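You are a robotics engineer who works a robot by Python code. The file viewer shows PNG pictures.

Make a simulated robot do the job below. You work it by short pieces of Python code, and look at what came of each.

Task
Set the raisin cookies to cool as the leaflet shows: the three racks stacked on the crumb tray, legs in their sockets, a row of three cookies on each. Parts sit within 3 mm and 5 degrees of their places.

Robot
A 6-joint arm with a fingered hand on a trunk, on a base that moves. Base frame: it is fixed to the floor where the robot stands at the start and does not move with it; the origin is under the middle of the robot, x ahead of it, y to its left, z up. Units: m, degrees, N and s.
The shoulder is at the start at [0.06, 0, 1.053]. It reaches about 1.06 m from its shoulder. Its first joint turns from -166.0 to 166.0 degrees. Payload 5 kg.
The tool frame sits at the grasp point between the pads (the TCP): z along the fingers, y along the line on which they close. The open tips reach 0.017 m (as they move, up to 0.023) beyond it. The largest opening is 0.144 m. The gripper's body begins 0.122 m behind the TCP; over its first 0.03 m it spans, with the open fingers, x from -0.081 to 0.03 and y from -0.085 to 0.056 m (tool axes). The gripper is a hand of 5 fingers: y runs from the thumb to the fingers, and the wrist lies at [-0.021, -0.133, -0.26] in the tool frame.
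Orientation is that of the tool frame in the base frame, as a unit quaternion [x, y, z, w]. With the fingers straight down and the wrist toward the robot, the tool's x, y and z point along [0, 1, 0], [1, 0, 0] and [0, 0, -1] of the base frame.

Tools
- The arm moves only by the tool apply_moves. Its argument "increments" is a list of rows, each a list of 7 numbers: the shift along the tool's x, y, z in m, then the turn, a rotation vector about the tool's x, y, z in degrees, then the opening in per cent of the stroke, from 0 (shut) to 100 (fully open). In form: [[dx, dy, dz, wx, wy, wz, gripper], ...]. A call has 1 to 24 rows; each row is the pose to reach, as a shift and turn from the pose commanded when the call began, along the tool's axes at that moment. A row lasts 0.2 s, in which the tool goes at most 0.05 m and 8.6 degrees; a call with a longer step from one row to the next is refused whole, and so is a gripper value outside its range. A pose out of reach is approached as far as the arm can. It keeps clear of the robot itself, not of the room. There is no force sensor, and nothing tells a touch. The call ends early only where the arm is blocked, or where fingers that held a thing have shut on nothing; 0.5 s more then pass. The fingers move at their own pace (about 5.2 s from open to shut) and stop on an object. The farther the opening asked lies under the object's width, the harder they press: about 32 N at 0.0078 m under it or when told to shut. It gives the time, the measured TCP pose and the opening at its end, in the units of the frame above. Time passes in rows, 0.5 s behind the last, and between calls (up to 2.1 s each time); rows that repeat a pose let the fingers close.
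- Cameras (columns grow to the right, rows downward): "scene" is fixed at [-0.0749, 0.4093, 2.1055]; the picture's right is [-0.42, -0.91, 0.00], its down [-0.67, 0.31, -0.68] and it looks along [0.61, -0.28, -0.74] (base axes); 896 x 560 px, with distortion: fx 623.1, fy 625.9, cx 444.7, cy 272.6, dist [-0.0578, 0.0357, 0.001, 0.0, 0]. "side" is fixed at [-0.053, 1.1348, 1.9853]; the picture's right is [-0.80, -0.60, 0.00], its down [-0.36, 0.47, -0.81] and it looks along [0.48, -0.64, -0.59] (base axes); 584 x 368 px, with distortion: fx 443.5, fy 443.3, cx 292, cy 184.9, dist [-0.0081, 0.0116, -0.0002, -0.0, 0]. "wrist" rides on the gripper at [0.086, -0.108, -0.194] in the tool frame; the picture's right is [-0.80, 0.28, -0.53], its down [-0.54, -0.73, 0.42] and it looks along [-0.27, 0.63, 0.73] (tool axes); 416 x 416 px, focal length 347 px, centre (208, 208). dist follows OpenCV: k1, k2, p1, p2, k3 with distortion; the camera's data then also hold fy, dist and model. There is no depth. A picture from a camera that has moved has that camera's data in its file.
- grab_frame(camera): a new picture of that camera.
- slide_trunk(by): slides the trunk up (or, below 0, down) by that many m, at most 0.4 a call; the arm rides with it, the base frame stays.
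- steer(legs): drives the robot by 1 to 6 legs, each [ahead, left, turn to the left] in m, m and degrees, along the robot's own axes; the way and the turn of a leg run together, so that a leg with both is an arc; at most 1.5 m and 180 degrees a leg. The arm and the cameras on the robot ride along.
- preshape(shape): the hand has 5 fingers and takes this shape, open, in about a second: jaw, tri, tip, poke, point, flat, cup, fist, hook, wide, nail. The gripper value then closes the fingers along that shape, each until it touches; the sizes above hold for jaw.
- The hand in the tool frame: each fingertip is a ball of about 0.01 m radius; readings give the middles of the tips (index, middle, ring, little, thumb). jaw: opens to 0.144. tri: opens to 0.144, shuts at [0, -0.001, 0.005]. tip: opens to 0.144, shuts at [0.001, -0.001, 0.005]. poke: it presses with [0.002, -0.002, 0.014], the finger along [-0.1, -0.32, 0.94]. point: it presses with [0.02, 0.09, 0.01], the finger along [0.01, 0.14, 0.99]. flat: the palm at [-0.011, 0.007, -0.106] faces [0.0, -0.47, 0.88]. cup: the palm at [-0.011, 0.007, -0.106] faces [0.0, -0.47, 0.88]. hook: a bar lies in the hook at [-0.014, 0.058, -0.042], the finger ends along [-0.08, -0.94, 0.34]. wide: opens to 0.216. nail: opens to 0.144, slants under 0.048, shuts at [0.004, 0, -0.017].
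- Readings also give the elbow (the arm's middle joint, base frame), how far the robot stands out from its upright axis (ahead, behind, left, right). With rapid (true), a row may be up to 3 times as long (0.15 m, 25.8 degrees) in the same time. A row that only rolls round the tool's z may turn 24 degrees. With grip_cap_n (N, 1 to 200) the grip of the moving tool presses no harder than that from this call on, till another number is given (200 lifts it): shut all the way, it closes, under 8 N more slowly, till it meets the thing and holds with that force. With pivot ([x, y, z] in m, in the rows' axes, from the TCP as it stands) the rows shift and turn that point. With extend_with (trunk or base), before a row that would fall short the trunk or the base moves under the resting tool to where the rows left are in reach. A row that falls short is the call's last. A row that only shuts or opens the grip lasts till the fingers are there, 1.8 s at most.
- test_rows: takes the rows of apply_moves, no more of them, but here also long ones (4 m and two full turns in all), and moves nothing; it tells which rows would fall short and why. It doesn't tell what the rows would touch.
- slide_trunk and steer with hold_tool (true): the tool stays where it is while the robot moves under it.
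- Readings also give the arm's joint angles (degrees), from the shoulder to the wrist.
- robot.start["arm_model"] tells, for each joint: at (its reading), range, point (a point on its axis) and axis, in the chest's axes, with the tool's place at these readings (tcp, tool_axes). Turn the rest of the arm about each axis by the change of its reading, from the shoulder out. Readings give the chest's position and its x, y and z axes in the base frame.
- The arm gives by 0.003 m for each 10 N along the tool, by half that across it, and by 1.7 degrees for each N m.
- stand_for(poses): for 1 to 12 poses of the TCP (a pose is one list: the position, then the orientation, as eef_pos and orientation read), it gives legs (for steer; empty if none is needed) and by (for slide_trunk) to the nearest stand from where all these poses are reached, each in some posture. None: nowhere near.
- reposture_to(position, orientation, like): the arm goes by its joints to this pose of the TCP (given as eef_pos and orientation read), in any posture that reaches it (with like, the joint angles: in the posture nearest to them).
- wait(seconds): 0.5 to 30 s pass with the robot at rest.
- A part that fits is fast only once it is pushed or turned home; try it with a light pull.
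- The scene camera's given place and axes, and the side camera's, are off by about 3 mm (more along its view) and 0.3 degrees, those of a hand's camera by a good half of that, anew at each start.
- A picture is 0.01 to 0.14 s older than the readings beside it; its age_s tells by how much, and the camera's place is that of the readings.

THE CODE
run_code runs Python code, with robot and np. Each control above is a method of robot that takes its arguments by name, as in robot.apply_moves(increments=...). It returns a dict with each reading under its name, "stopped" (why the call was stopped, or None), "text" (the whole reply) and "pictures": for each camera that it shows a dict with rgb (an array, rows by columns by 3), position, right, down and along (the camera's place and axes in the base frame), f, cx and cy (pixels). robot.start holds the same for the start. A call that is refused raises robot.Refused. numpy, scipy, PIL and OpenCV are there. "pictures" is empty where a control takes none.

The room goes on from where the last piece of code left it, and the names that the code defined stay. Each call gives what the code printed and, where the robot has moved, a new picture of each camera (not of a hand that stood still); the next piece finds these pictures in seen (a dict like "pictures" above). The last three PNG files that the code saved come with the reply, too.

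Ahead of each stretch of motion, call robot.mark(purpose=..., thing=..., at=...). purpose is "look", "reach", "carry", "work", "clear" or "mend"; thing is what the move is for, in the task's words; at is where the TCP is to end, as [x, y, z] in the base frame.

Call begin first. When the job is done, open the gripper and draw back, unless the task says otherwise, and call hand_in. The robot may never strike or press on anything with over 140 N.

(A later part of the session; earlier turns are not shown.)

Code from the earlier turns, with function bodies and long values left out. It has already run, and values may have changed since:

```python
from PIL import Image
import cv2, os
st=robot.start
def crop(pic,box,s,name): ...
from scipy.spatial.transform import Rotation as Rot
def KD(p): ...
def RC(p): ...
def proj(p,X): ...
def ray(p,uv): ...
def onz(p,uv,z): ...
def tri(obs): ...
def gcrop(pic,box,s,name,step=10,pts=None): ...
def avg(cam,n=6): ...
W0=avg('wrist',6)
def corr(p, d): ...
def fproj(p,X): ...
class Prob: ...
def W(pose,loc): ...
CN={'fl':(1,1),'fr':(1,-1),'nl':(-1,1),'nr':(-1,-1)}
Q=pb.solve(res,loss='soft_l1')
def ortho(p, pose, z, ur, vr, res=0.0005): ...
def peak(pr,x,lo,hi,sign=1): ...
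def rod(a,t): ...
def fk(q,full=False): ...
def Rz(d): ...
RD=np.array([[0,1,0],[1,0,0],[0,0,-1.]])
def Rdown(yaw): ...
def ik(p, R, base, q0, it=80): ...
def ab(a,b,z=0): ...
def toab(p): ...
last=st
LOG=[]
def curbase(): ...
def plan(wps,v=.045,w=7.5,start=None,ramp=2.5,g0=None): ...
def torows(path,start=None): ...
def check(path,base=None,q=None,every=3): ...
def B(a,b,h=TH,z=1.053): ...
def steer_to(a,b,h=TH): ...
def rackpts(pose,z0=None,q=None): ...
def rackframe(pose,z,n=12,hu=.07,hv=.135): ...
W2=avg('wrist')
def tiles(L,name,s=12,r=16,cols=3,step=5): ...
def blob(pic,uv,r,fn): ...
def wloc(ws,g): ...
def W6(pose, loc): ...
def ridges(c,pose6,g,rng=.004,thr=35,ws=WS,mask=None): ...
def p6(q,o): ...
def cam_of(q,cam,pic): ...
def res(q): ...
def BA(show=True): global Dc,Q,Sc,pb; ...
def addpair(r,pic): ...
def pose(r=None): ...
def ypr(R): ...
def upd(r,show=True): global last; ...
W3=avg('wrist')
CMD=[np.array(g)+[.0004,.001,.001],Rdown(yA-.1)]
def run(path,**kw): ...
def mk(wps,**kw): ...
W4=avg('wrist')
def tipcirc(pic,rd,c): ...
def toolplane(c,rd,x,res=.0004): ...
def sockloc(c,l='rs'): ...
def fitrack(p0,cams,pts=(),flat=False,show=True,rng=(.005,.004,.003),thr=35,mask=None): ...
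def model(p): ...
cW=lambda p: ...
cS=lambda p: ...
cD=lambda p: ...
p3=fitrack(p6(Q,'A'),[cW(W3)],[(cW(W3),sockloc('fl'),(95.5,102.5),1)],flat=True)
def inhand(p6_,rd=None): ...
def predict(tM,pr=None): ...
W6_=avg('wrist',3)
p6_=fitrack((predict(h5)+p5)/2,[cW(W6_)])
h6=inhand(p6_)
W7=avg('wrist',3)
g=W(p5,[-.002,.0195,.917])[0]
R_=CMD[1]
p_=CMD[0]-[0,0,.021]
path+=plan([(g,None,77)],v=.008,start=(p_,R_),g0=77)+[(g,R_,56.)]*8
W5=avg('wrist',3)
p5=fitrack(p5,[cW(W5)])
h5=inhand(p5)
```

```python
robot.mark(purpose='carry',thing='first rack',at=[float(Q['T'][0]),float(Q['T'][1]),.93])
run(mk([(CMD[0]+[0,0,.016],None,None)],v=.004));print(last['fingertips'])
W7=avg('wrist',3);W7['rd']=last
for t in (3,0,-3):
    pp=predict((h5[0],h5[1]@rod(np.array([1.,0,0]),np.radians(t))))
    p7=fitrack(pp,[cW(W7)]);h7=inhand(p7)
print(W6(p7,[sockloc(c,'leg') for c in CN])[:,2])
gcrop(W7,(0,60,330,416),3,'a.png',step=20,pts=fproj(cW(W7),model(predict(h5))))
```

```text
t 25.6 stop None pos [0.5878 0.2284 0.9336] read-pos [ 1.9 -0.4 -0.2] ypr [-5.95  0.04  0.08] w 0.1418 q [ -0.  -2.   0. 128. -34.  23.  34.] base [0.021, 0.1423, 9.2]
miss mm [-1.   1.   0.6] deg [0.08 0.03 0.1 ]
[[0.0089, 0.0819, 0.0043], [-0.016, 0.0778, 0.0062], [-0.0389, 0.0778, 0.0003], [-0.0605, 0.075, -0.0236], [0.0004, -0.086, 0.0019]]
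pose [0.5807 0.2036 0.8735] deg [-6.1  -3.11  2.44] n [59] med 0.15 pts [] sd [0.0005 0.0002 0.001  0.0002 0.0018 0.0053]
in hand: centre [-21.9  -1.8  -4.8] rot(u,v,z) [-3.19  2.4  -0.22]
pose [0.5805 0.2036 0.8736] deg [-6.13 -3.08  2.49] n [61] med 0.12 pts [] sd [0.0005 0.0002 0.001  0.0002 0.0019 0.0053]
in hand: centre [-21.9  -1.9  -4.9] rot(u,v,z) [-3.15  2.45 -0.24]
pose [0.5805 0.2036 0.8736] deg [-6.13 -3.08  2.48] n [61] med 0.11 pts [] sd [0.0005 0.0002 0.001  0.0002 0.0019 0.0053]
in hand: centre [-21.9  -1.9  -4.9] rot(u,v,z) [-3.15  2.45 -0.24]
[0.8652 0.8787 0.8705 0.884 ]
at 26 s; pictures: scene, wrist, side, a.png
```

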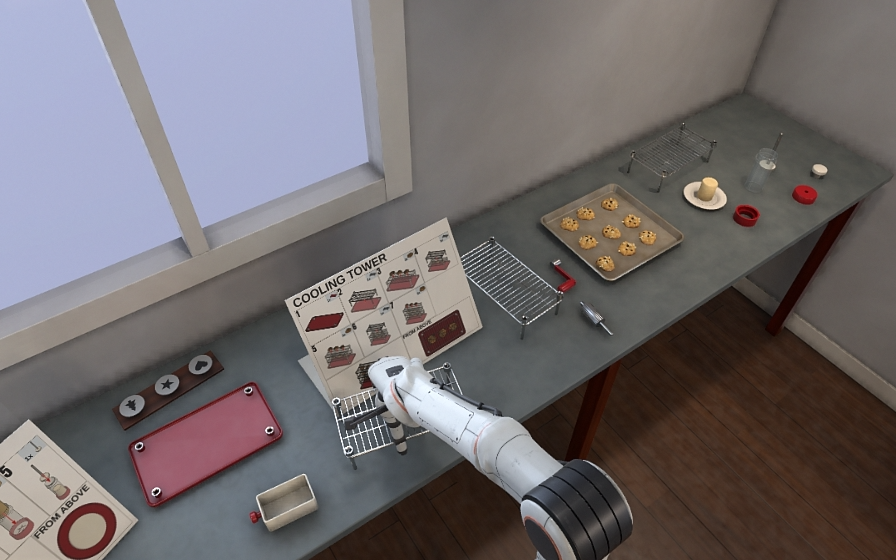

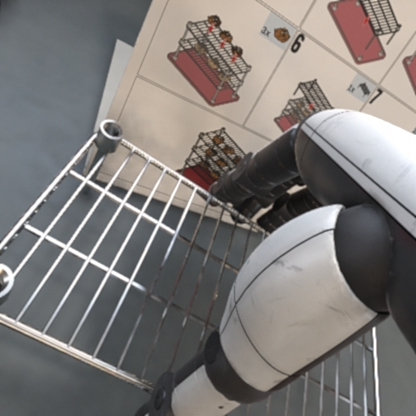

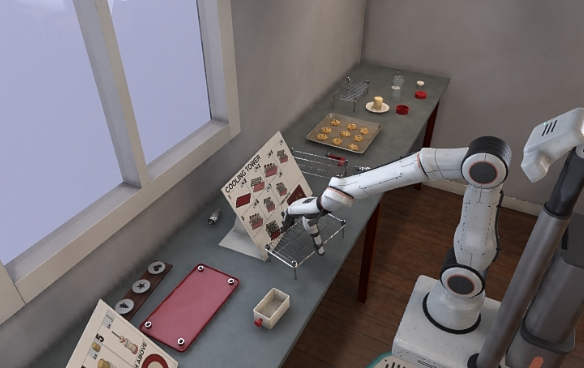

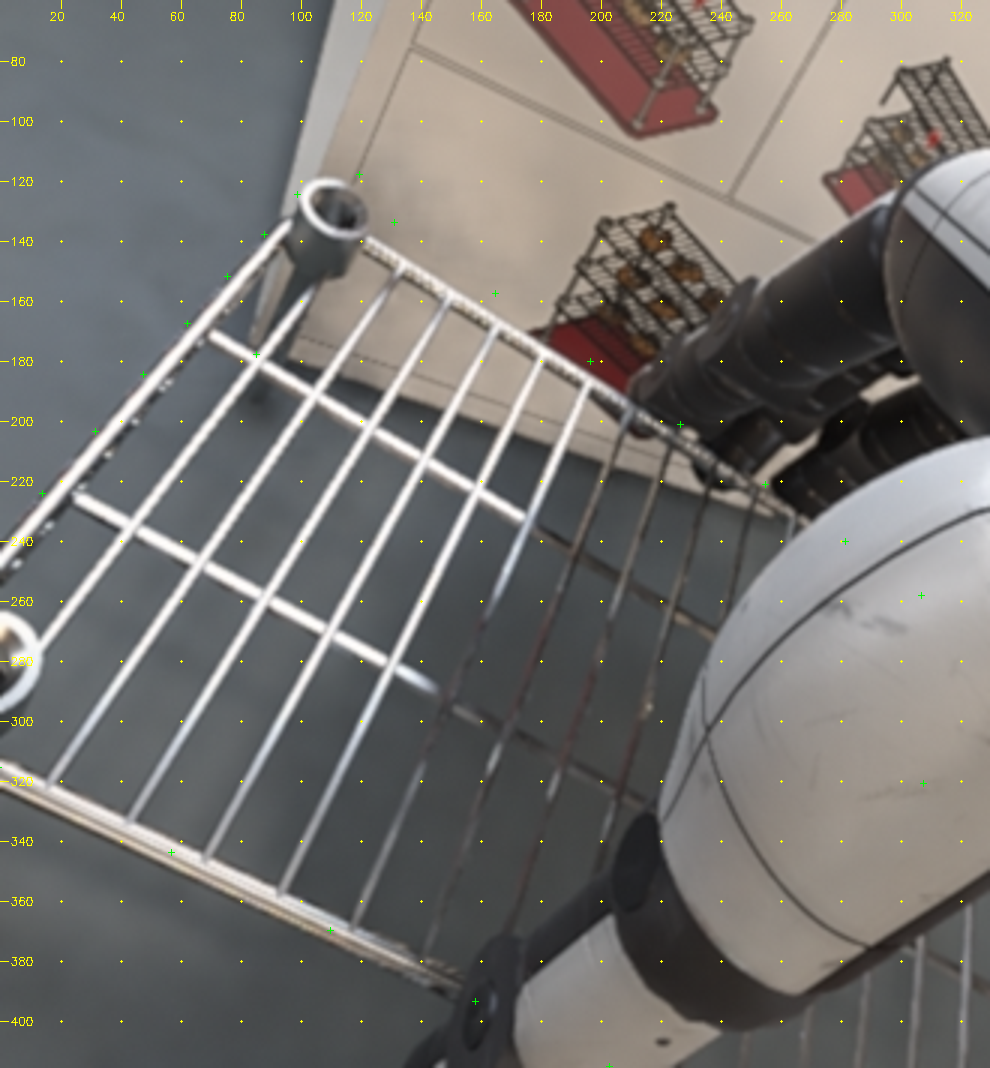

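```python
S7=avg('scene');D7=avg('side');W7=avg('wrist',10);W7['rd']=last
def gam(p,g=.5): return (255*(p['flt']/255)**g).astype(np.uint8)
p_,R_=pose()
tips=p_+np.array(last['fingertips'])@R_.T
Image.fromarray(np.hstack([gcrop(gam(W5),(195,130,305,250),6,None,pts=tipcirc(W5,W5['rd'],cW(W5))),gcrop(gam(W7),(195,130,305,250),6,None,pts=tipcirc(W7,last,cW(W7)))])).save('a.png')
Image.fromarray(np.hstack([toolplane(cD(D7),last,0.),toolplane(cD(D7),last,0.009)])).save('b.png')
Image.fromarray(np.hstack([gcrop(gam(W0),(195,130,305,250),6,None,pts=tipcirc(W0,st,cW(W0))),gcrop(gam(W4),(195,130,305,250),6,None,pts=tipcirc(W4,W4['rd'],cW(W4)))])).save('c.png')
print(last['text'])
```

```text
t: 25.6
eef_pos: [0.5897, 0.228, 0.9334]
orientation: [0.743, 0.67, 0.001, -0.001]
grip_width: 0.1418
shape: wide
fingertips: [[0.0089, 0.0819, 0.0043], [-0.016, 0.0778, 0.0062], [-0.0389, 0.0778, 0.0003], [-0.0605, 0.075, -0.0236], [0.0004, -0.086, 0.0019]]
joint angles: [-0.5, -1.5, 0.0, 128.1, -34.2, 22.7, 34.1]
elbow: [0.1066, 0.1599, 1.409]
joints allow a turn about the tool's z of: [210.0, 0.0]
trunk travel left (down, up): [-0.462, 0.128]
robot x, y, heading: [0.021, 0.1423, 9.2]
stands out: [0.68, 0.319, 0.319, 0.319]
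chest position: [0.0184, 0.1449, 1.0525]
chest axes: [[0.9867, 0.1628, -0.0008], [-0.1628, 0.9867, -0.0004], [0.0007, 0.0005, 1.0]]
at 26 s; pictures: a.png, b.png, c.png
```

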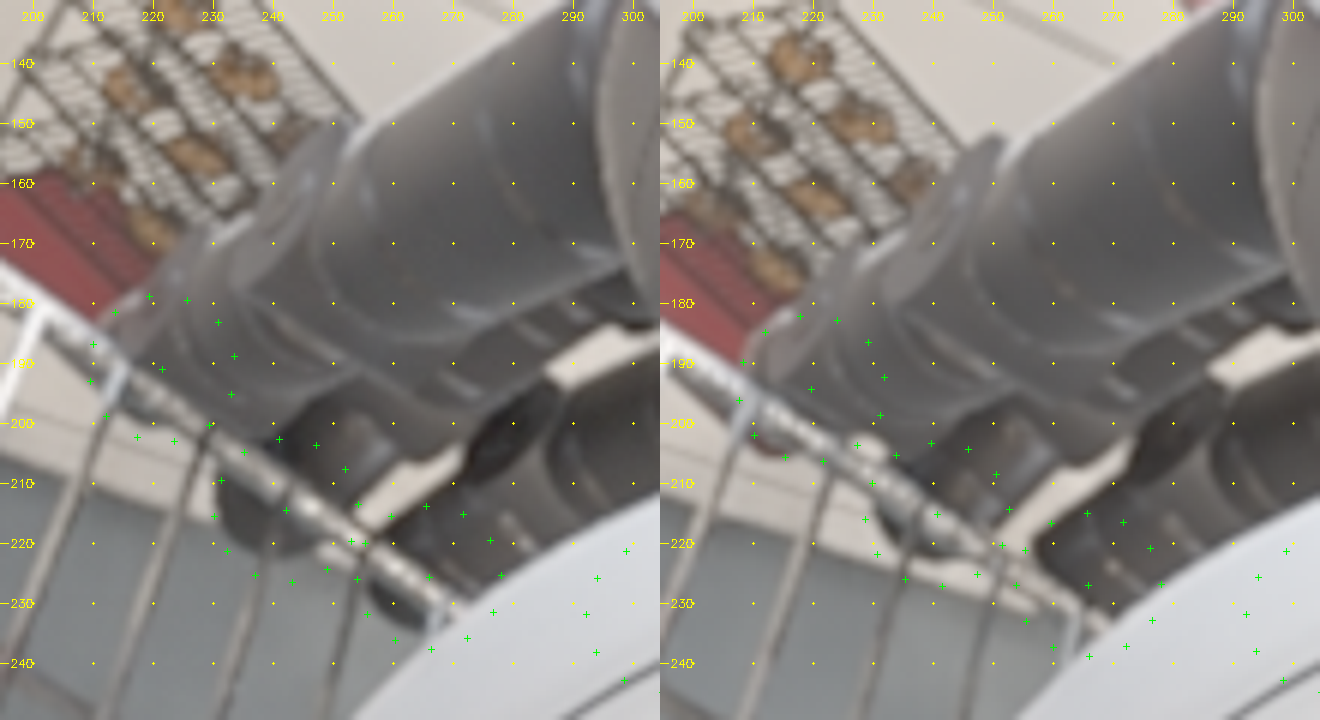

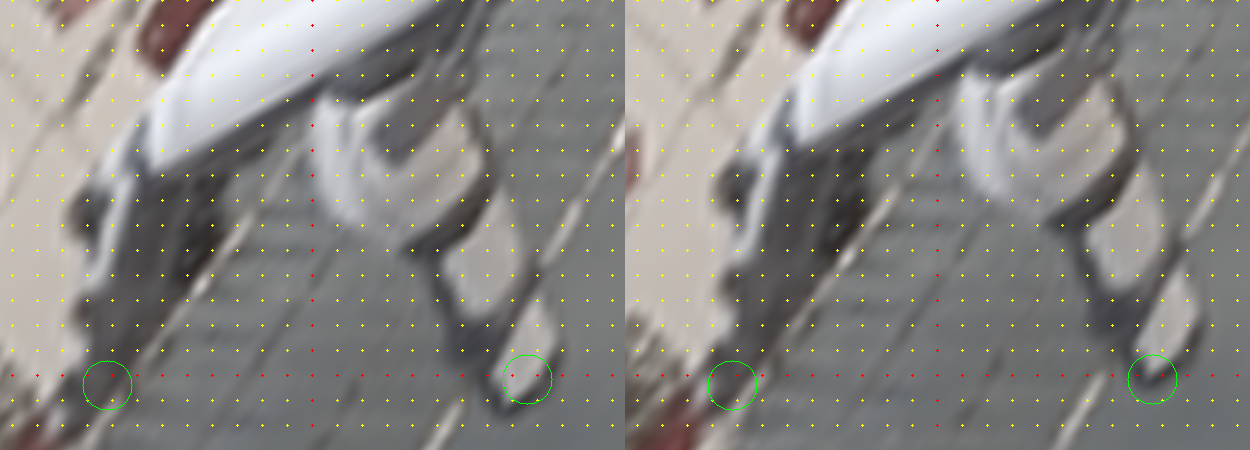

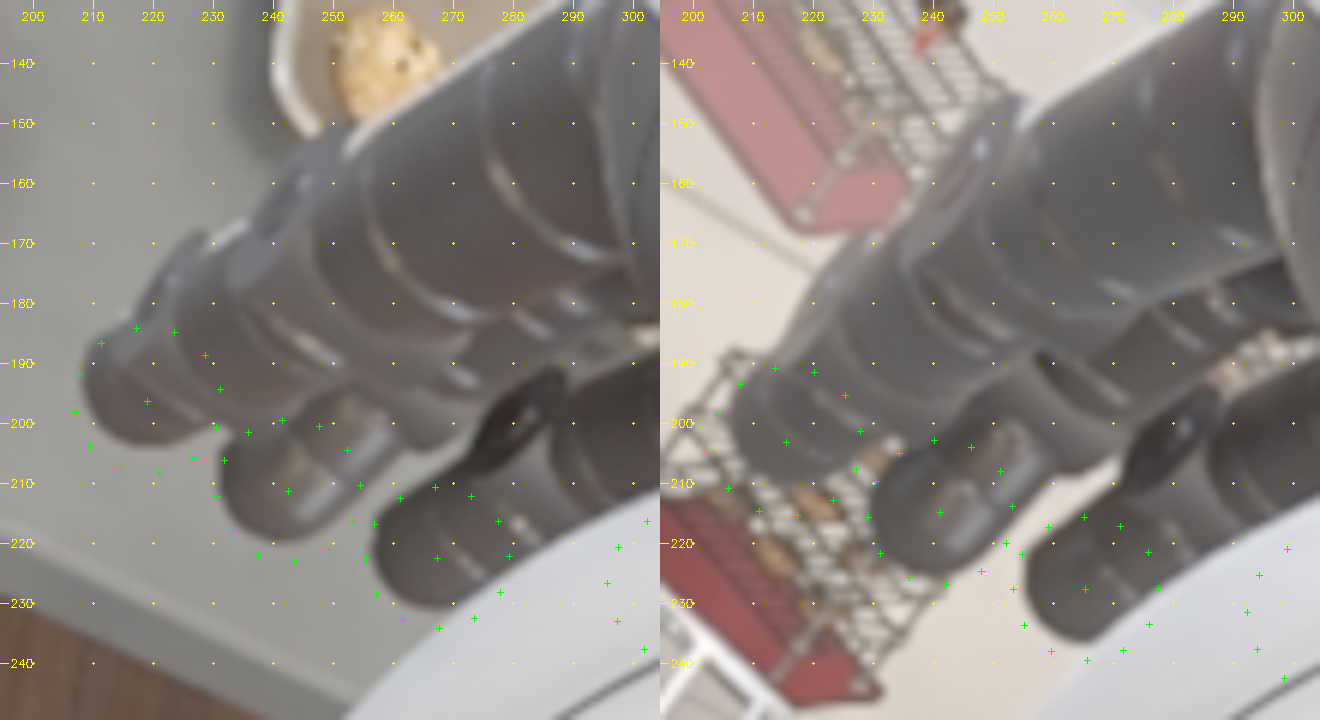

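```python
g=W(p5,[-.003,.014,.9205])[0]
robot.mark(purpose='mend',thing='first rack',at=g.tolist())
R_=CMD[1];p_=CMD[0]-[0,0,.012]
path=mk([(p_,None,None)],v=.005)+[(p_,R_,75.)]*2
path+=plan([(g,None,75)],v=.008,start=(p_,R_),g0=75)+[(g,R_,63.)]*2
run(path,grip_cap_n=200);print(last['fingertips'])
def look(p0,name=None):
    global Wl
    Wl=avg('wrist',3);Wl['rd']=last
    p=fitrack(p0,[cW(Wl)]);h=inhand(p);print('legs z',W6(p,[sockloc(c,'leg') for c in CN])[:,2]-.001)
    if name: gcrop(Wl,(0,60,330,416),3,name,step=20,pts=fproj(cW(Wl),model(p)))
    return p,h
p8,h8=look(p5,'a.png')
upd(robot.wait(seconds=1.));print(last['fingertips'])
p9,h9=look(p8,'b.png')
```

```text
t 29.9 stop None pos [0.5854 0.2211 0.9232] read-pos [ 1.1 -0.7 -0.8] ypr [-5.93  0.37  0.08] w 0.137 q [  0.  -1.   0. 129. -34.  21.  34.] base [0.021, 0.1423, 9.2]
miss mm [0.5 0.2 2.7] deg [0.12 0.36 0.12]
[[0.0086, 0.0797, 0.0036], [-0.0152, 0.0759, 0.0046], [-0.039, 0.0798, -0.0006], [-0.0612, 0.0695, -0.0207], [-0.0014, -0.0838, 0.0011]]
pose [0.5851 0.2071 0.8649] deg [-5.68  0.29 -0.94] n [65] med 0.17 pts [] sd [0.0004 0.0002 0.001  0.0002 0.0017 0.0048]
in hand: centre [-14.3   0.   -6.7] rot(u,v,z) [ 0.22 -1.31  0.25]
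legs z [0.8666 0.8653 0.8646 0.8633]
t 30.9 stop None pos [0.5856 0.2225 0.9216] read-pos [ 0.7 -0.4  0.6] ypr [-5.82  0.64  0.22] w 0.1373 q [  0.  -1.   0. 129. -33.  21.  34.] base [0.021, 0.1423, 9.2]
[[0.0091, 0.0805, 0.0035], [-0.0152, 0.0759, 0.0046], [-0.0393, 0.0797, 0.0009], [-0.0612, 0.0695, -0.0207], [-0.0004, -0.0839, 0.0016]]
pose [0.5851 0.2086 0.8634] deg [-5.54  0.33 -0.7 ] n [65] med 0.12 pts [] sd [0.0004 0.0001 0.001  0.0002 0.0016 0.0048]
in hand: centre [-14.2   0.1  -6.8] rot(u,v,z) [ 0.11 -1.34  0.29]
legs z [0.8649 0.8634 0.8634 0.8619]
at 31 s; pictures: scene, wrist, side, a.png, b.png
```

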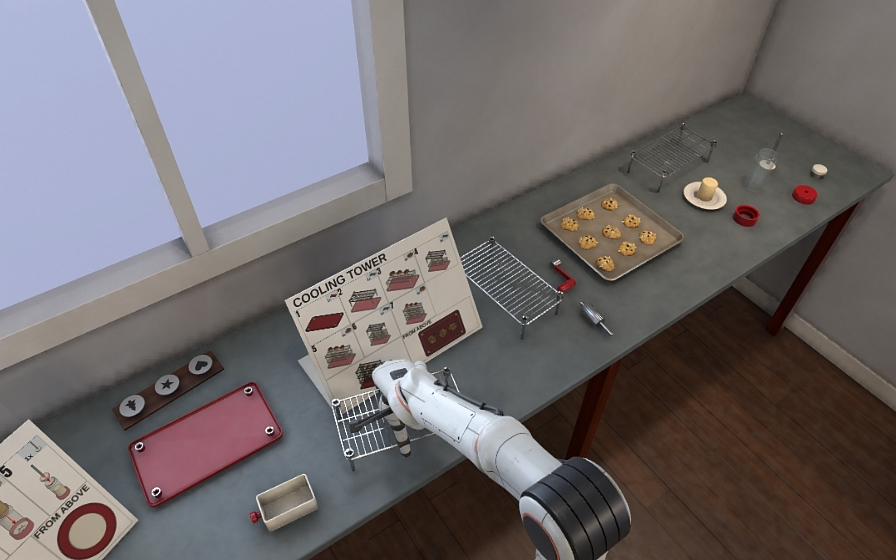

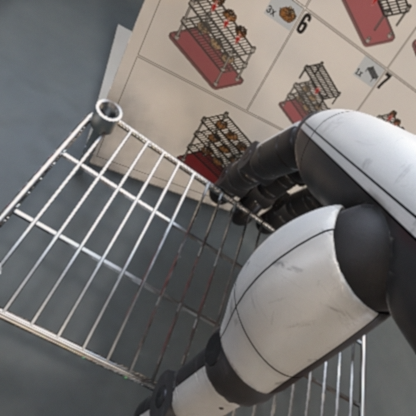

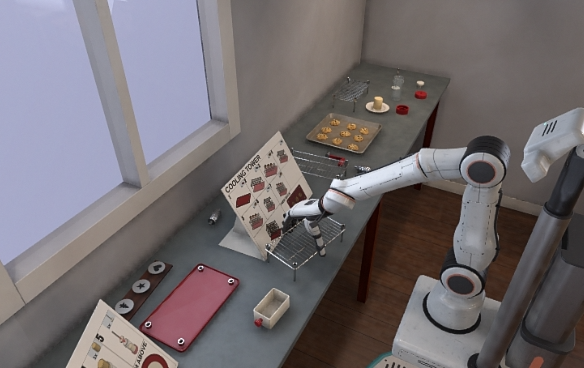

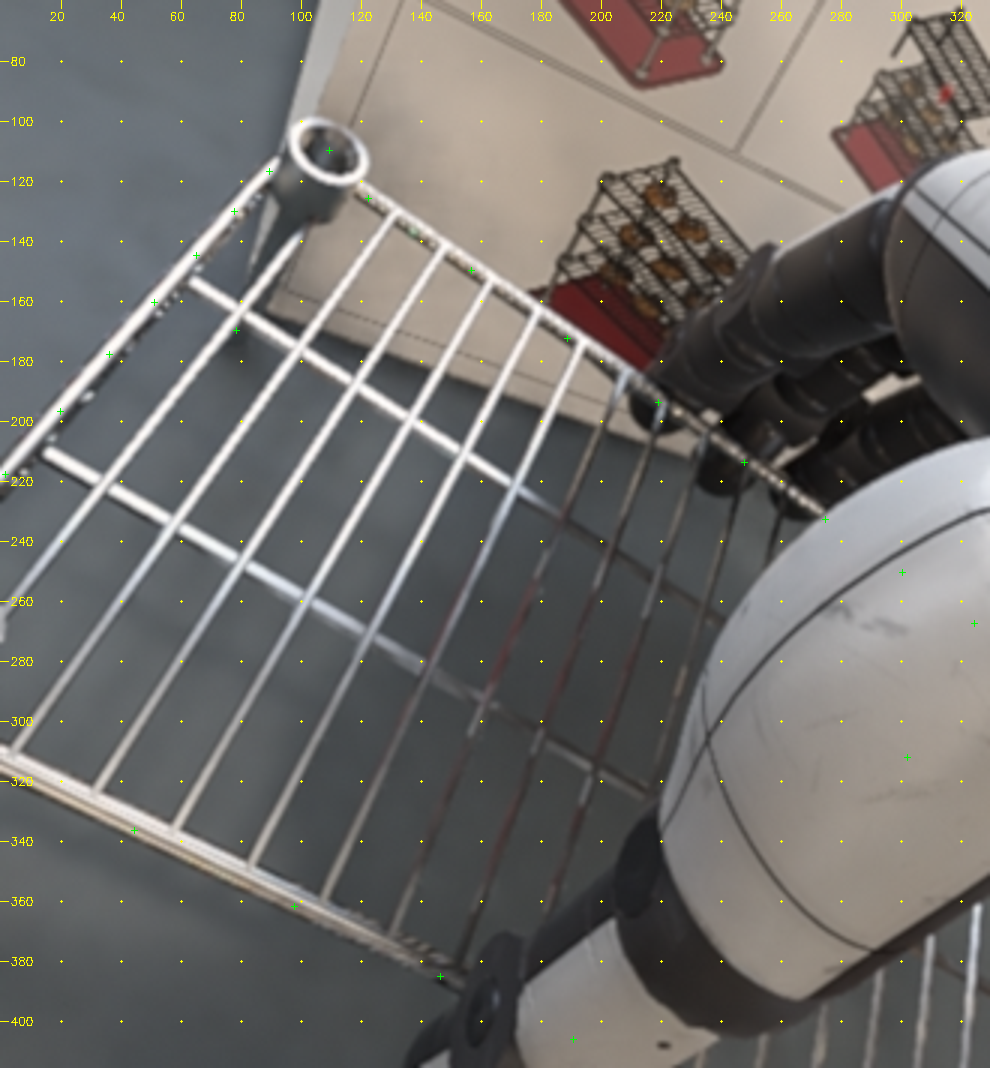

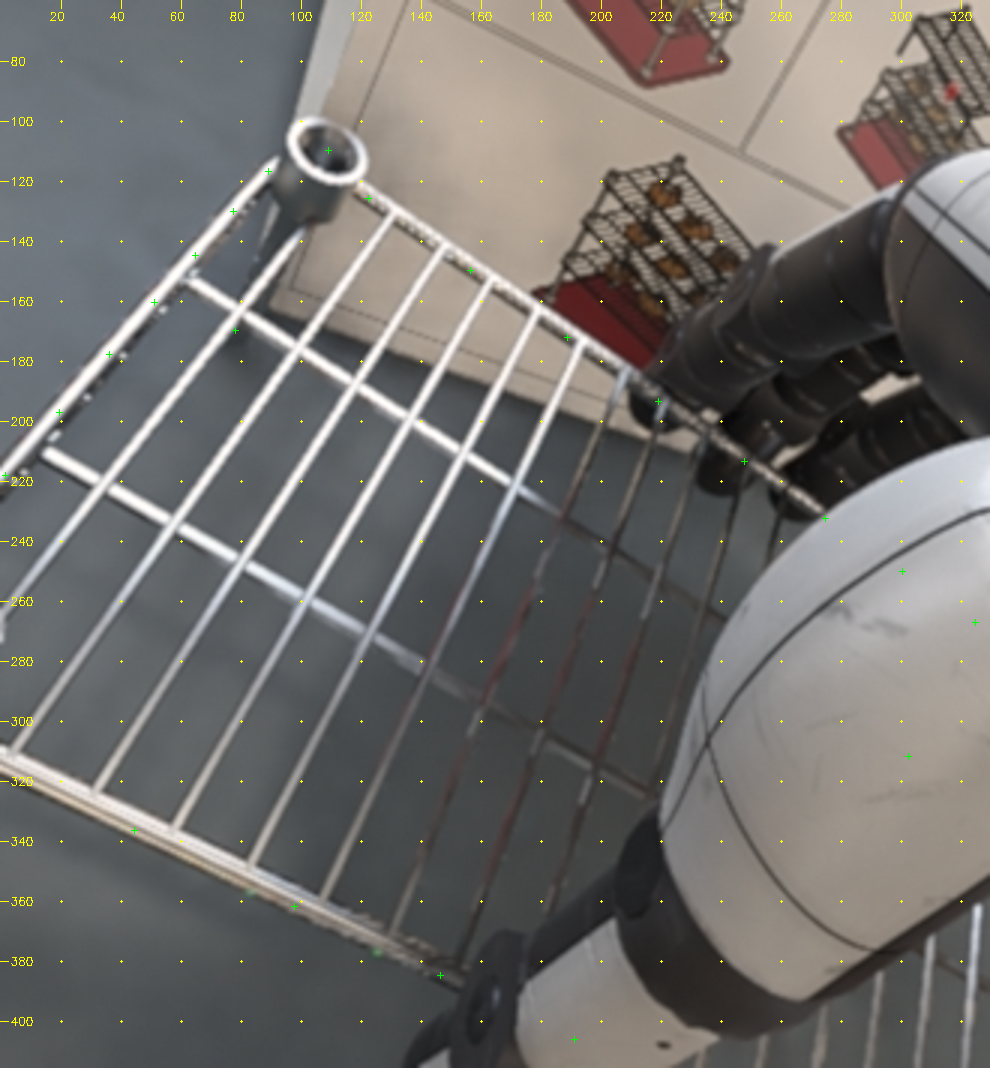

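```python
robot.mark(purpose='carry',thing='first rack',at=[float(Q['T'][0]),float(Q['T'][1]),.93])
run(mk([(CMD[0]+[0,0,.016],None,None)],v=.005));print(last['fingertips'])
p10,h10=look(predict(h9),'a.png')
```

```text
t 32.8 stop None pos [0.5858 0.2225 0.9388] read-pos [ 0.4 -0.6 -0.3] ypr [-6.19  0.38  0.11] w 0.1287 q [  0.  -2.   0. 128. -32.  24.  31.] base [0.021, 0.1423, 9.2]
miss mm [1.  1.5 2.3] deg [ 0.15  0.36 -0.14]
[[0.0073, 0.077, 0.0053], [-0.0146, 0.0743, 0.005], [-0.0387, 0.0771, 0.0011], [-0.0612, 0.0695, -0.0207], [0.0005, -0.0809, 0.0033]]
pose [0.5888 0.2046 0.8763] deg [-6.61 -3.04 -7.79] n [48] med 0.38 pts [] sd [0.0476 0.0051 0.0015 0.0066 0.0033 0.0162]
in hand: centre [-13.9  -3.9  -1.8] rot(u,v,z) [-3.18 -8.16 -0.22]
legs z [0.8778 0.8912 0.8613 0.8747]
at 33 s; pictures: scene, wrist, side, a.png
```

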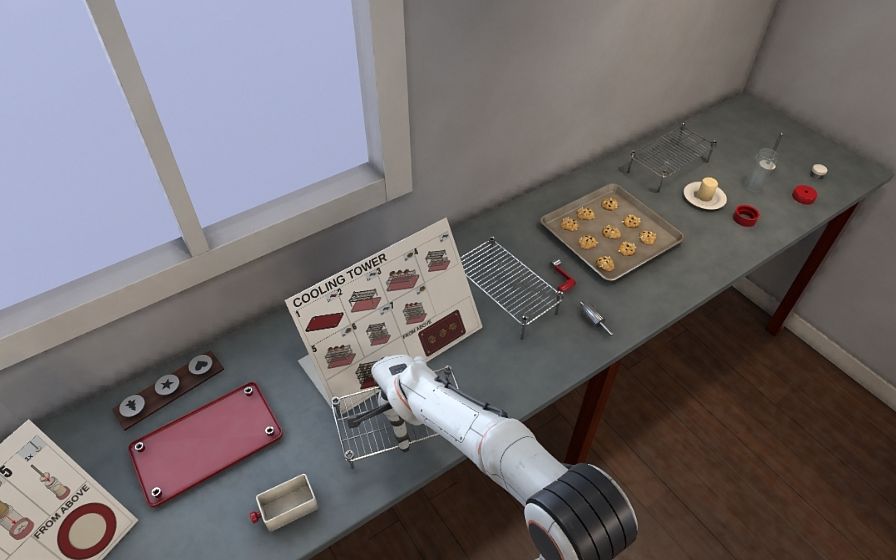

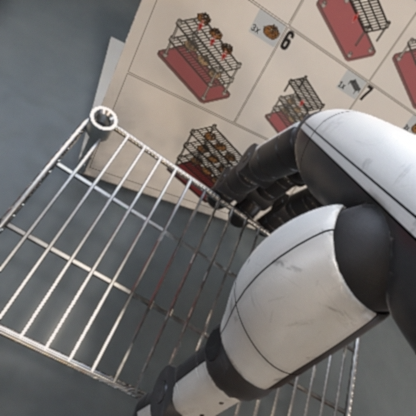

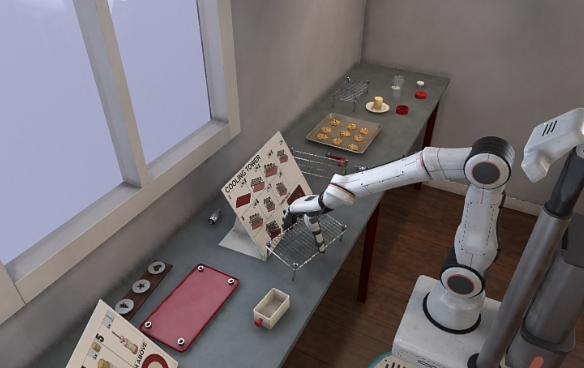

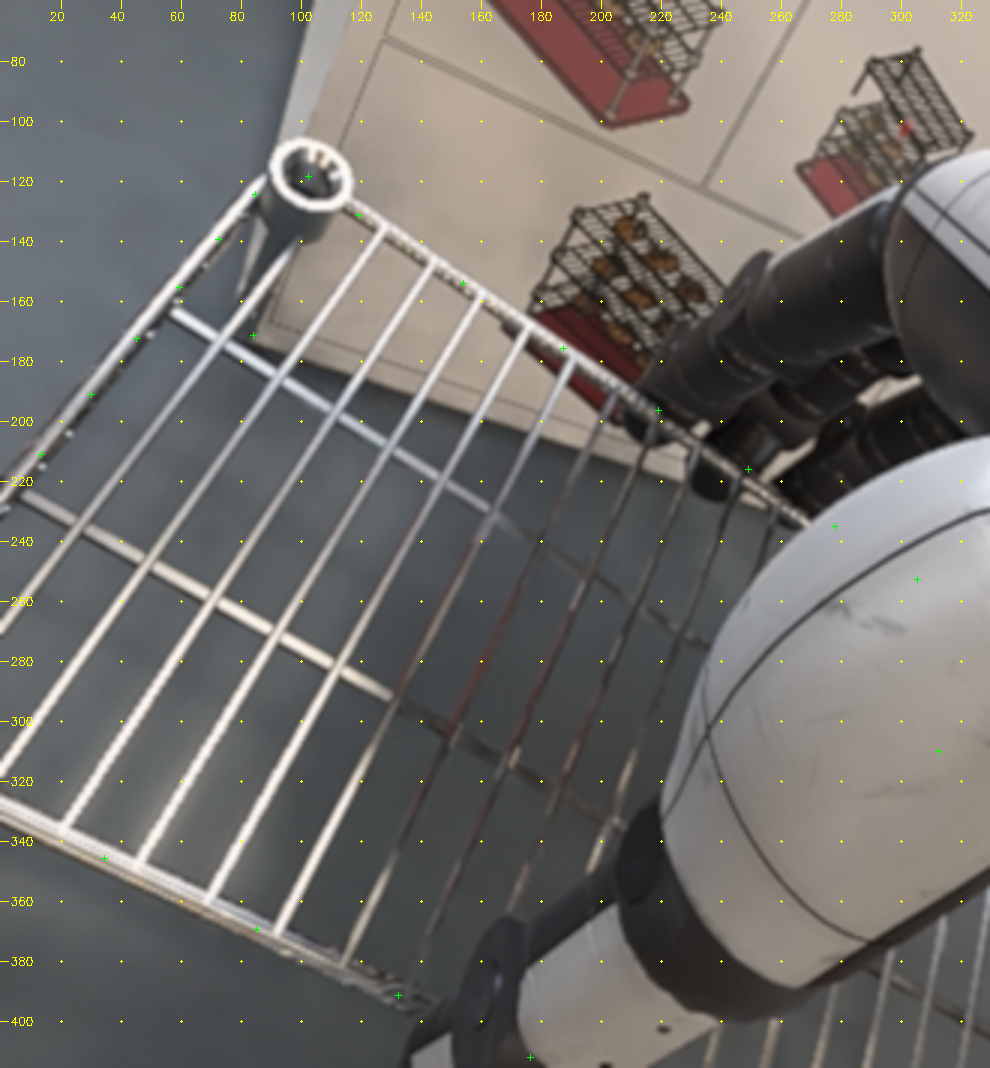

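```python
W10=Wl
for t in (-3,-5):
    pp=predict((h9[0]+[0,-.003,.006],h9[1]@rod(np.array([1.,0,0]),np.radians(-2))@rod(np.array([0,1.,0]),np.radians(t))))
    p10=fitrack(pp,[cW(W10)],[(cW(W10),sockloc('fl'),(103.3,118.),.4)]);h10=inhand(p10)
def contacts(h,tips):
    t,M=h;o=[]
    for i,T in enumerate(tips):
        L=M.T@(np.array(T)-t);o.append(((abs(L[0])-.07)*1e3,-L[2]*1e3))
    print('out/below mm',[(round(a,1),round(b,1)) for a,b in np.array(o).tolist()])
contacts(inhand(p3,W3['rd']),W3['rd']['fingertips'])
contacts(h5,W5['rd']['fingertips']);contacts(h7,W7['rd']['fingertips']);contacts(h9,LOG[-2]['fingertips']);contacts(h10,last['fingertips'])
Image.fromarray(np.hstack([gcrop(gam(w,.6),(110,330,210,416),4,None,pts=tipcirc(w,w['rd'],cW(w))) for w in (W3,W7,W10)])).save('a.png')
D10=avg('side');S10=avg('scene')
Image.fromarray(np.hstack([gcrop(gam(D10,.7),(260,195,350,285),8,None,pts=fproj(cD(D10),model(p10)[:8])),gcrop(gam(S10,.7),(370,390,450,470),9,None)])).save('b.png')
```

```text
pose [0.5889 0.2083 0.8711] deg [-6.17  0.28 -7.44] n [60] med 0.14 pts [ 1.2 -0.5] sd [0.0005 0.0002 0.001  0.0002 0.002  0.0058]
in hand: centre [-14.   -3.8   3.2] rot(u,v,z) [ 0.17 -7.82  0.  ]
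pose [0.5889 0.2083 0.8711] deg [-6.17  0.28 -7.45] n [60] med 0.14 pts [ 1.2 -0.5] sd [0.0005 0.0002 0.001  0.0002 0.002  0.0058]
in hand: centre [-14.   -3.8   3.2] rot(u,v,z) [ 0.17 -7.83  0.  ]
in hand: centre [-4.1  3.3 -3.6] rot(u,v,z) [-0.23  0.02  0.34]
out/below mm [(11.2, 5.6), (10.0, 6.8), (11.1, 2.5), (4.5, -21.3), (10.9, 6.0)]
out/below mm [(16.2, 10.4), (11.0, 13.8), (10.8, 7.8), (7.2, -15.5), (16.8, 10.2)]
out/below mm [(13.9, 3.8), (10.1, 7.3), (9.9, 2.7), (6.2, -19.9), (13.9, 9.1)]
out/below mm [(10.3, 12.2), (5.5, 13.2), (9.3, 9.5), (-0.5, -12.4), (14.1, 6.5)]
out/below mm [(9.8, 13.1), (7.2, 12.4), (10.5, 8.8), (5.9, -13.9), (6.3, -10.4)]
at 33 s; pictures: a.png, b.png
```

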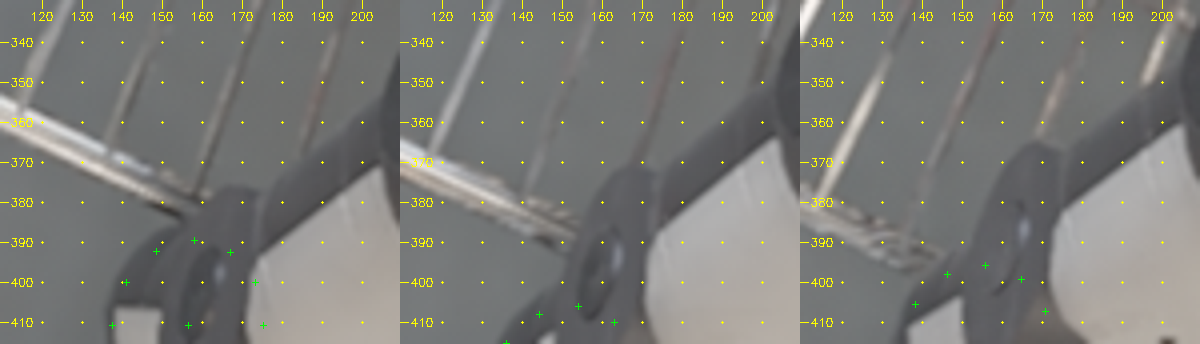

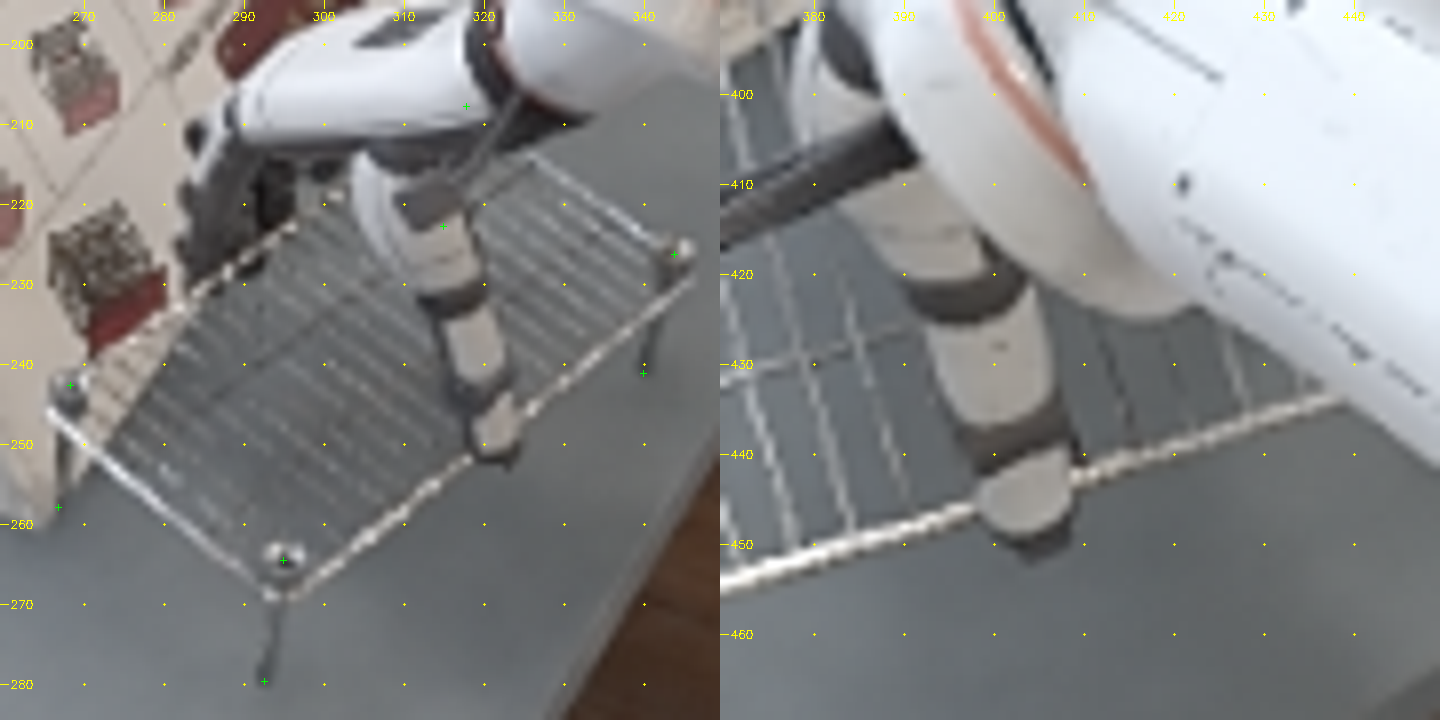

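```python
L=[('W0 jaw',W0),('W2 .173',W2),('W3 att1',W3),('W4 .127',W4),('W5 att3',W5),('W10',W10)]
W0['rd']=st
ims=[]
for n,w in L:
    im=gcrop(gam(w,.6),(125,300,235,416),4,None,step=20);cv2.putText(im,n,(40,50),0,.7,(255,0,0),2);ims.append(im)
Image.fromarray(np.vstack([np.hstack(ims[:3]),np.hstack(ims[3:])])).save('a.png')
for r in LOG: print(r['t'],r['grip_width'],np.array(r['fingertips'])[:,1:].ravel())
```

```text
1.4 0.1439 [ 0.0804  0.0051  0.0825  0.0059  0.0834  0.0006  0.0796 -0.0261 -0.0832  0.0033]
2.4 0.2145 [ 0.1154 -0.0229  0.1186 -0.0239  0.1191 -0.0275  0.1109 -0.0549 -0.1202 -0.0216]
5.9 0.1733 [ 0.0966 -0.0036  0.0958 -0.0042  0.0971 -0.0092  0.0937 -0.0365 -0.0977 -0.0061]
8.2 0.1553 [ 0.0844  0.0021  0.0833  0.0032  0.0846 -0.0012  0.0781 -0.0251 -0.0777  0.0024]
9.6 0.1268 [ 0.0726  0.0058  0.0773  0.0049  0.0767  0.0001  0.0751 -0.024  -0.0722  0.0043]
14.3 0.1416 [ 0.0828  0.0034  0.0779  0.0048  0.0791  0.      0.0767 -0.0248 -0.0854  0.002 ]
15.9 0.1413 [ 0.0826  0.0042  0.0787  0.0049  0.0791  0.      0.0767 -0.0248 -0.0854  0.002 ]
17.4 0.1413 [ 0.0813  0.0052  0.0787  0.0049  0.0791  0.      0.0767 -0.0248 -0.0854  0.002 ]
23.9 0.1429 [ 0.0843  0.0024  0.0789  0.0057  0.0786 -0.0002  0.075  -0.0236 -0.0888  0.0011]
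25.6 0.1418 [ 0.0819  0.0043  0.0778  0.0062  0.0778  0.0003  0.075  -0.0236 -0.086   0.0019]
29.9 0.137 [ 0.0797  0.0036  0.0759  0.0046  0.0798 -0.0006  0.0695 -0.0207 -0.0838  0.0011]
30.9 0.1373 [ 0.0805  0.0035  0.0759  0.0046  0.0797  0.0009  0.0695 -0.0207 -0.0839  0.0016]
32.8 0.1287 [ 0.077   0.0053  0.0743  0.005   0.0771  0.0011  0.0695 -0.0207 -0.0809  0.0033]
at 33 s; pictures: a.png
```

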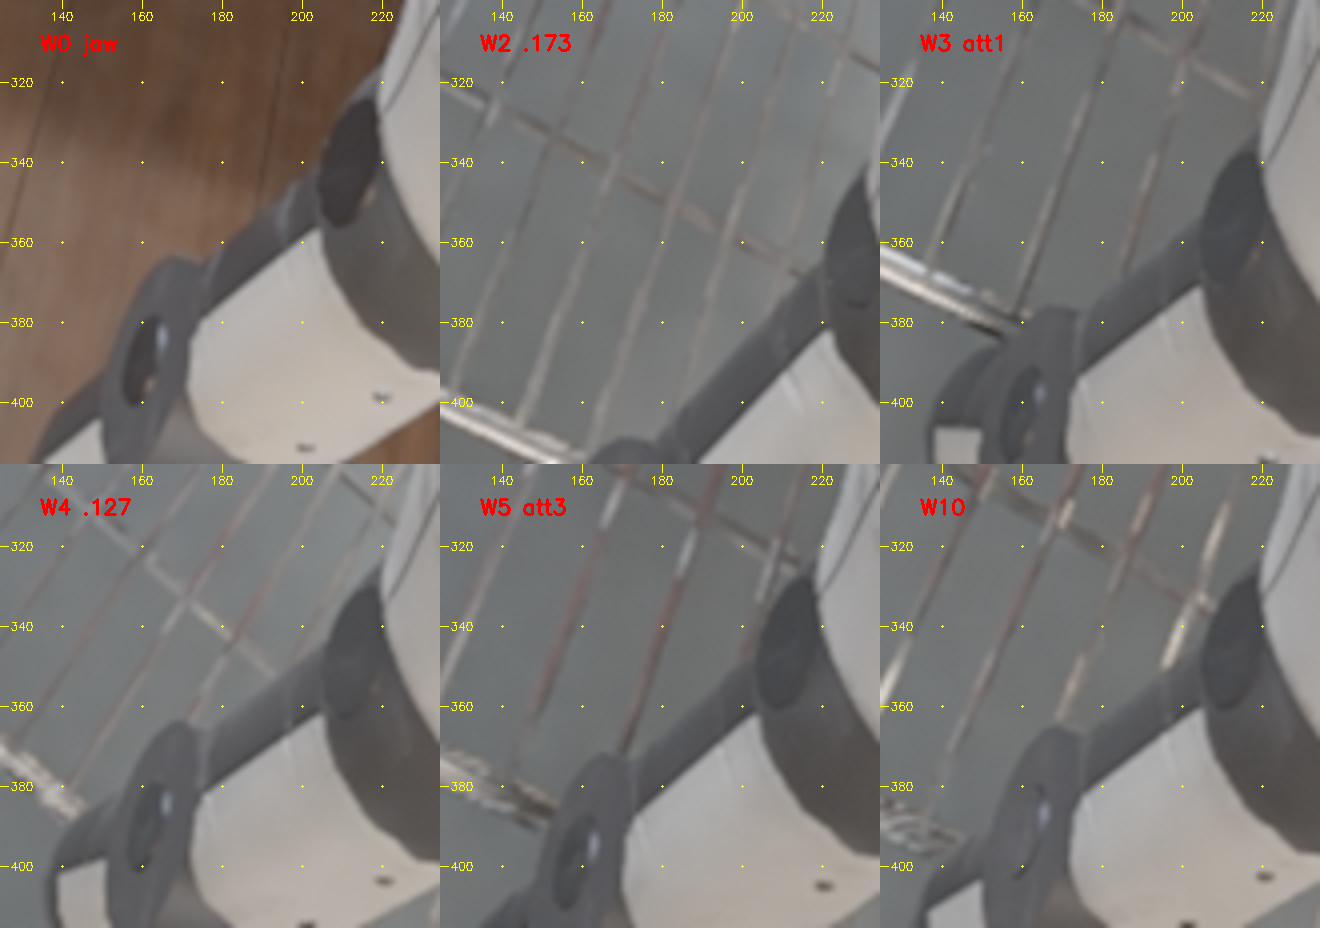

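```python
pA=np.array([.5885,.2083,np.radians(-6.15),.8636,0,0])
g=W(pA,[-.002,.012,.9185])[0]
robot.mark(purpose='mend',thing='first rack',at=g.tolist())
R_=Rdown(-6.15);piv=CMD[0]+CMD[1]@[0,-.075,.012];Rt=rod(R_[:,0],np.radians(5))
p_=piv+Rt@(CMD[0]-piv)
path=mk([(p_,Rt@R_,None)],v=.005,w=2.5)+[(p_,Rt@R_,77.)]*2
path+=plan([(g,R_,77)],v=.006,w=2.5,start=(p_,Rt@R_),g0=77)+[(g,R_,70.)]
run(path);print(last['fingertips'])
def digits(w): return np.vstack([gcrop(gam(w,.6),(190,125,300,240),4,None,step=20),gcrop(gam(w,.6),(125,310,235,416),4,None,step=20)])
p8,h8=look(pA);contacts(h8,last['fingertips']);DG=[digits(W3),digits(Wl)]
Image.fromarray(np.hstack(DG)).save('a.png')
```

```text
t 37.6 stop None pos [0.5876 0.2201 0.9189] read-pos [ 1.4  1.  -0.4] ypr [-6.32  0.04 -0.05] w 0.1315 q [  0.  -0.   0. 129. -37.  20.  38.] base [0.021, 0.1423, 9.2]
miss mm [-0.2 -0.3  0.4] deg [-0.04  0.04 -0.17]
[[0.0093, 0.0842, 0.0031], [-0.0149, 0.0798, 0.0044], [-0.0389, 0.082, -0.0004], [-0.0609, 0.0781, -0.0258], [0.0006, -0.079, 0.0019]]
pose [0.5881 0.2069 0.8633] deg [-6.    0.36  0.01] n [66] med 0.11 pts [] sd [0.0004 0.0002 0.001  0.0002 0.0016 0.0042]
in hand: centre [-13.5   2.   -9.3] rot(u,v,z) [ 0.41 -0.02  0.31]
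legs z [0.864  0.8625 0.8641 0.8625]
out/below mm [(12.4, 12.6), (7.8, 13.7), (9.9, 8.8), (5.9, -16.8), (10.9, 11.3)]
at 38 s; pictures: scene, wrist, side, a.png
```

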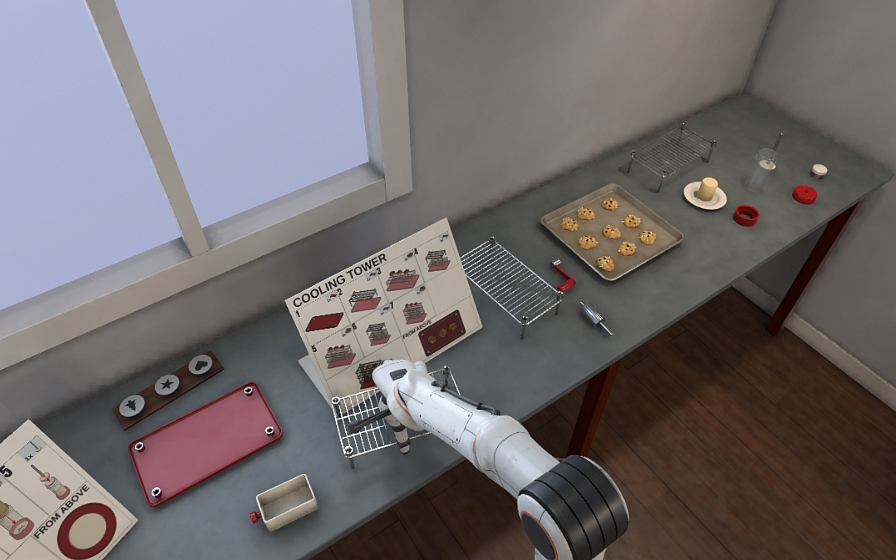

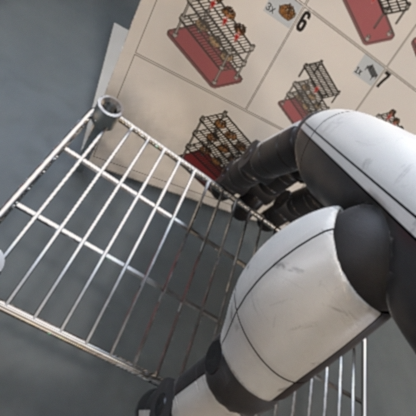

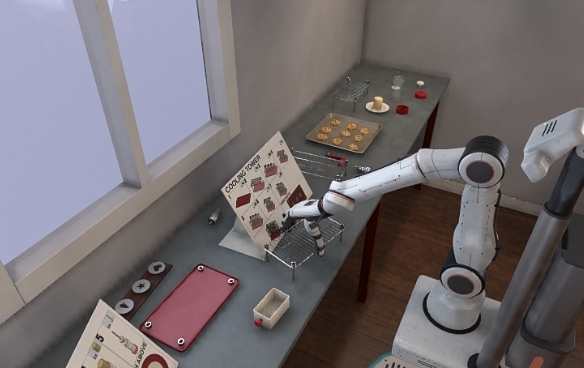

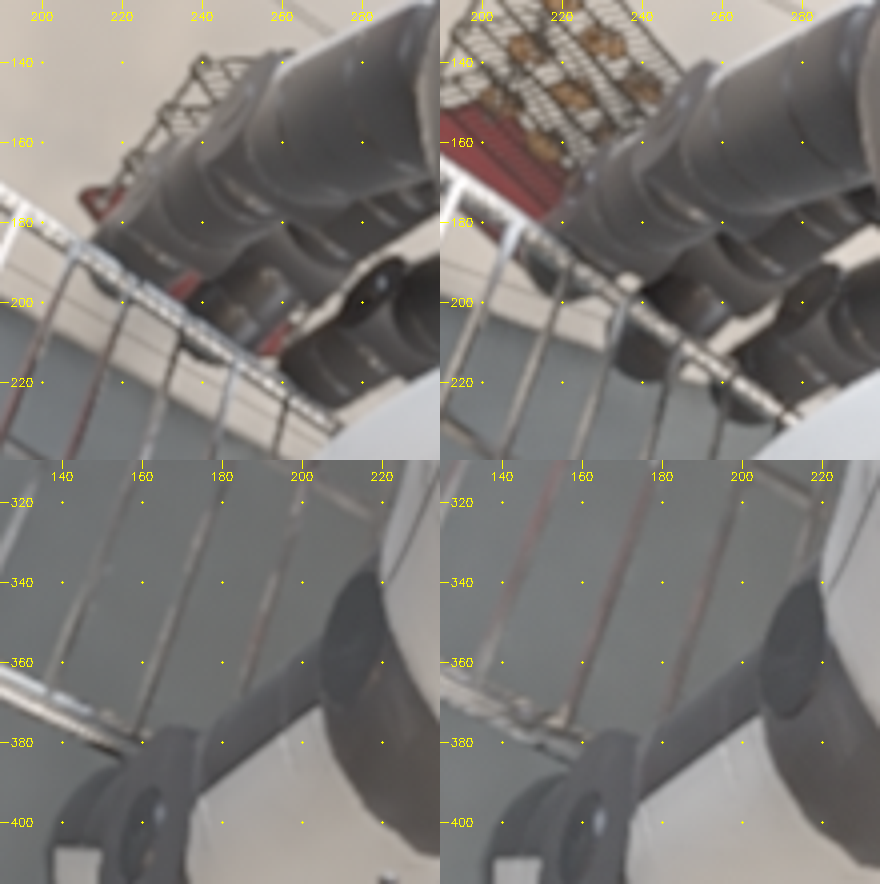

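```python
robot.mark(purpose='carry',thing='first rack',at=[float(Q['T'][0]),float(Q['T'][1]),.93])
run(mk([(CMD[0]+[0,0,.010],None,None)],v=.004));print(last['fingertips'])
def look2(h,name=None):
    global Wl
    Wl=avg('wrist',3);Wl['rd']=last;c=cW(Wl);best=None
    for dz,tu,tv in [(0,0,0),(.004,0,0),(.008,0,0),(.002,-3,1),(.002,3,0),(.004,0,-3),(.004,0,3)]:
        pp=predict((h[0]+[0,0,dz],h[1]@rod(np.array([1.,0,0]),np.radians(tu))@rod(np.array([0,1.,0]),np.radians(tv))))
        p=fitrack(pp,[c],show=False);ws,uv,n=ridges(c,p,Q['g'],.003)
        sc=(np.abs(((fproj(c,W6(p,wloc(ws,Q['g'])))-uv)*n).sum(1))<.25).sum() if len(ws) else 0
        if best is None or sc>best[0]+2: best=(sc,p)
    p=best[1];print('score',best[0],'pose',p[[0,1,3]],np.degrees(p[[2,4,5]]).round(2));h=inhand(p);print('legs z',W6(p,[sockloc(c,'leg') for c in CN])[:,2]-.001);contacts(h,last['fingertips'])
    if name: gcrop(Wl,(0,60,330,416),3,name,step=20,pts=fproj(cW(Wl),model(p)))
    return p,h
p9,h9=look2(h8,'b.png');DG.append(digits(Wl));Image.fromarray(np.hstack(DG)).save('a.png')
```

```text
t 39.1 stop None pos [0.5886 0.2208 0.9293] read-pos [ 0.1 -0.3  0.3] ypr [-6.24  0.03 -0.04] w 0.1503 q [  0.  -1.   0. 129. -35.  22.  35.] base [0.021, 0.1423, 9.2]
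miss mm [0.8 0.4 0.8] deg [-0.04  0.03 -0.09]
[[0.0094, 0.0814, 0.0036], [-0.0153, 0.0833, 0.0053], [-0.0396, 0.0795, -0.0002], [-0.0611, 0.0786, -0.0256], [0.0, -0.085, 0.001]]
score 59 pose [0.5857 0.2082 0.8638] [-6.07  0.3   0.11]
in hand: centre [-13.2  -1.4   0.5] rot(u,v,z) [0.35 0.08 0.18]
legs z [0.8643 0.863  0.8646 0.8632]
out/below mm [(12.9, 3.1), (14.7, 4.7), (10.8, -1.0), (9.8, -26.5), (13.6, 0.7)]
at 39 s; pictures: scene, wrist, side, b.png, a.png
```

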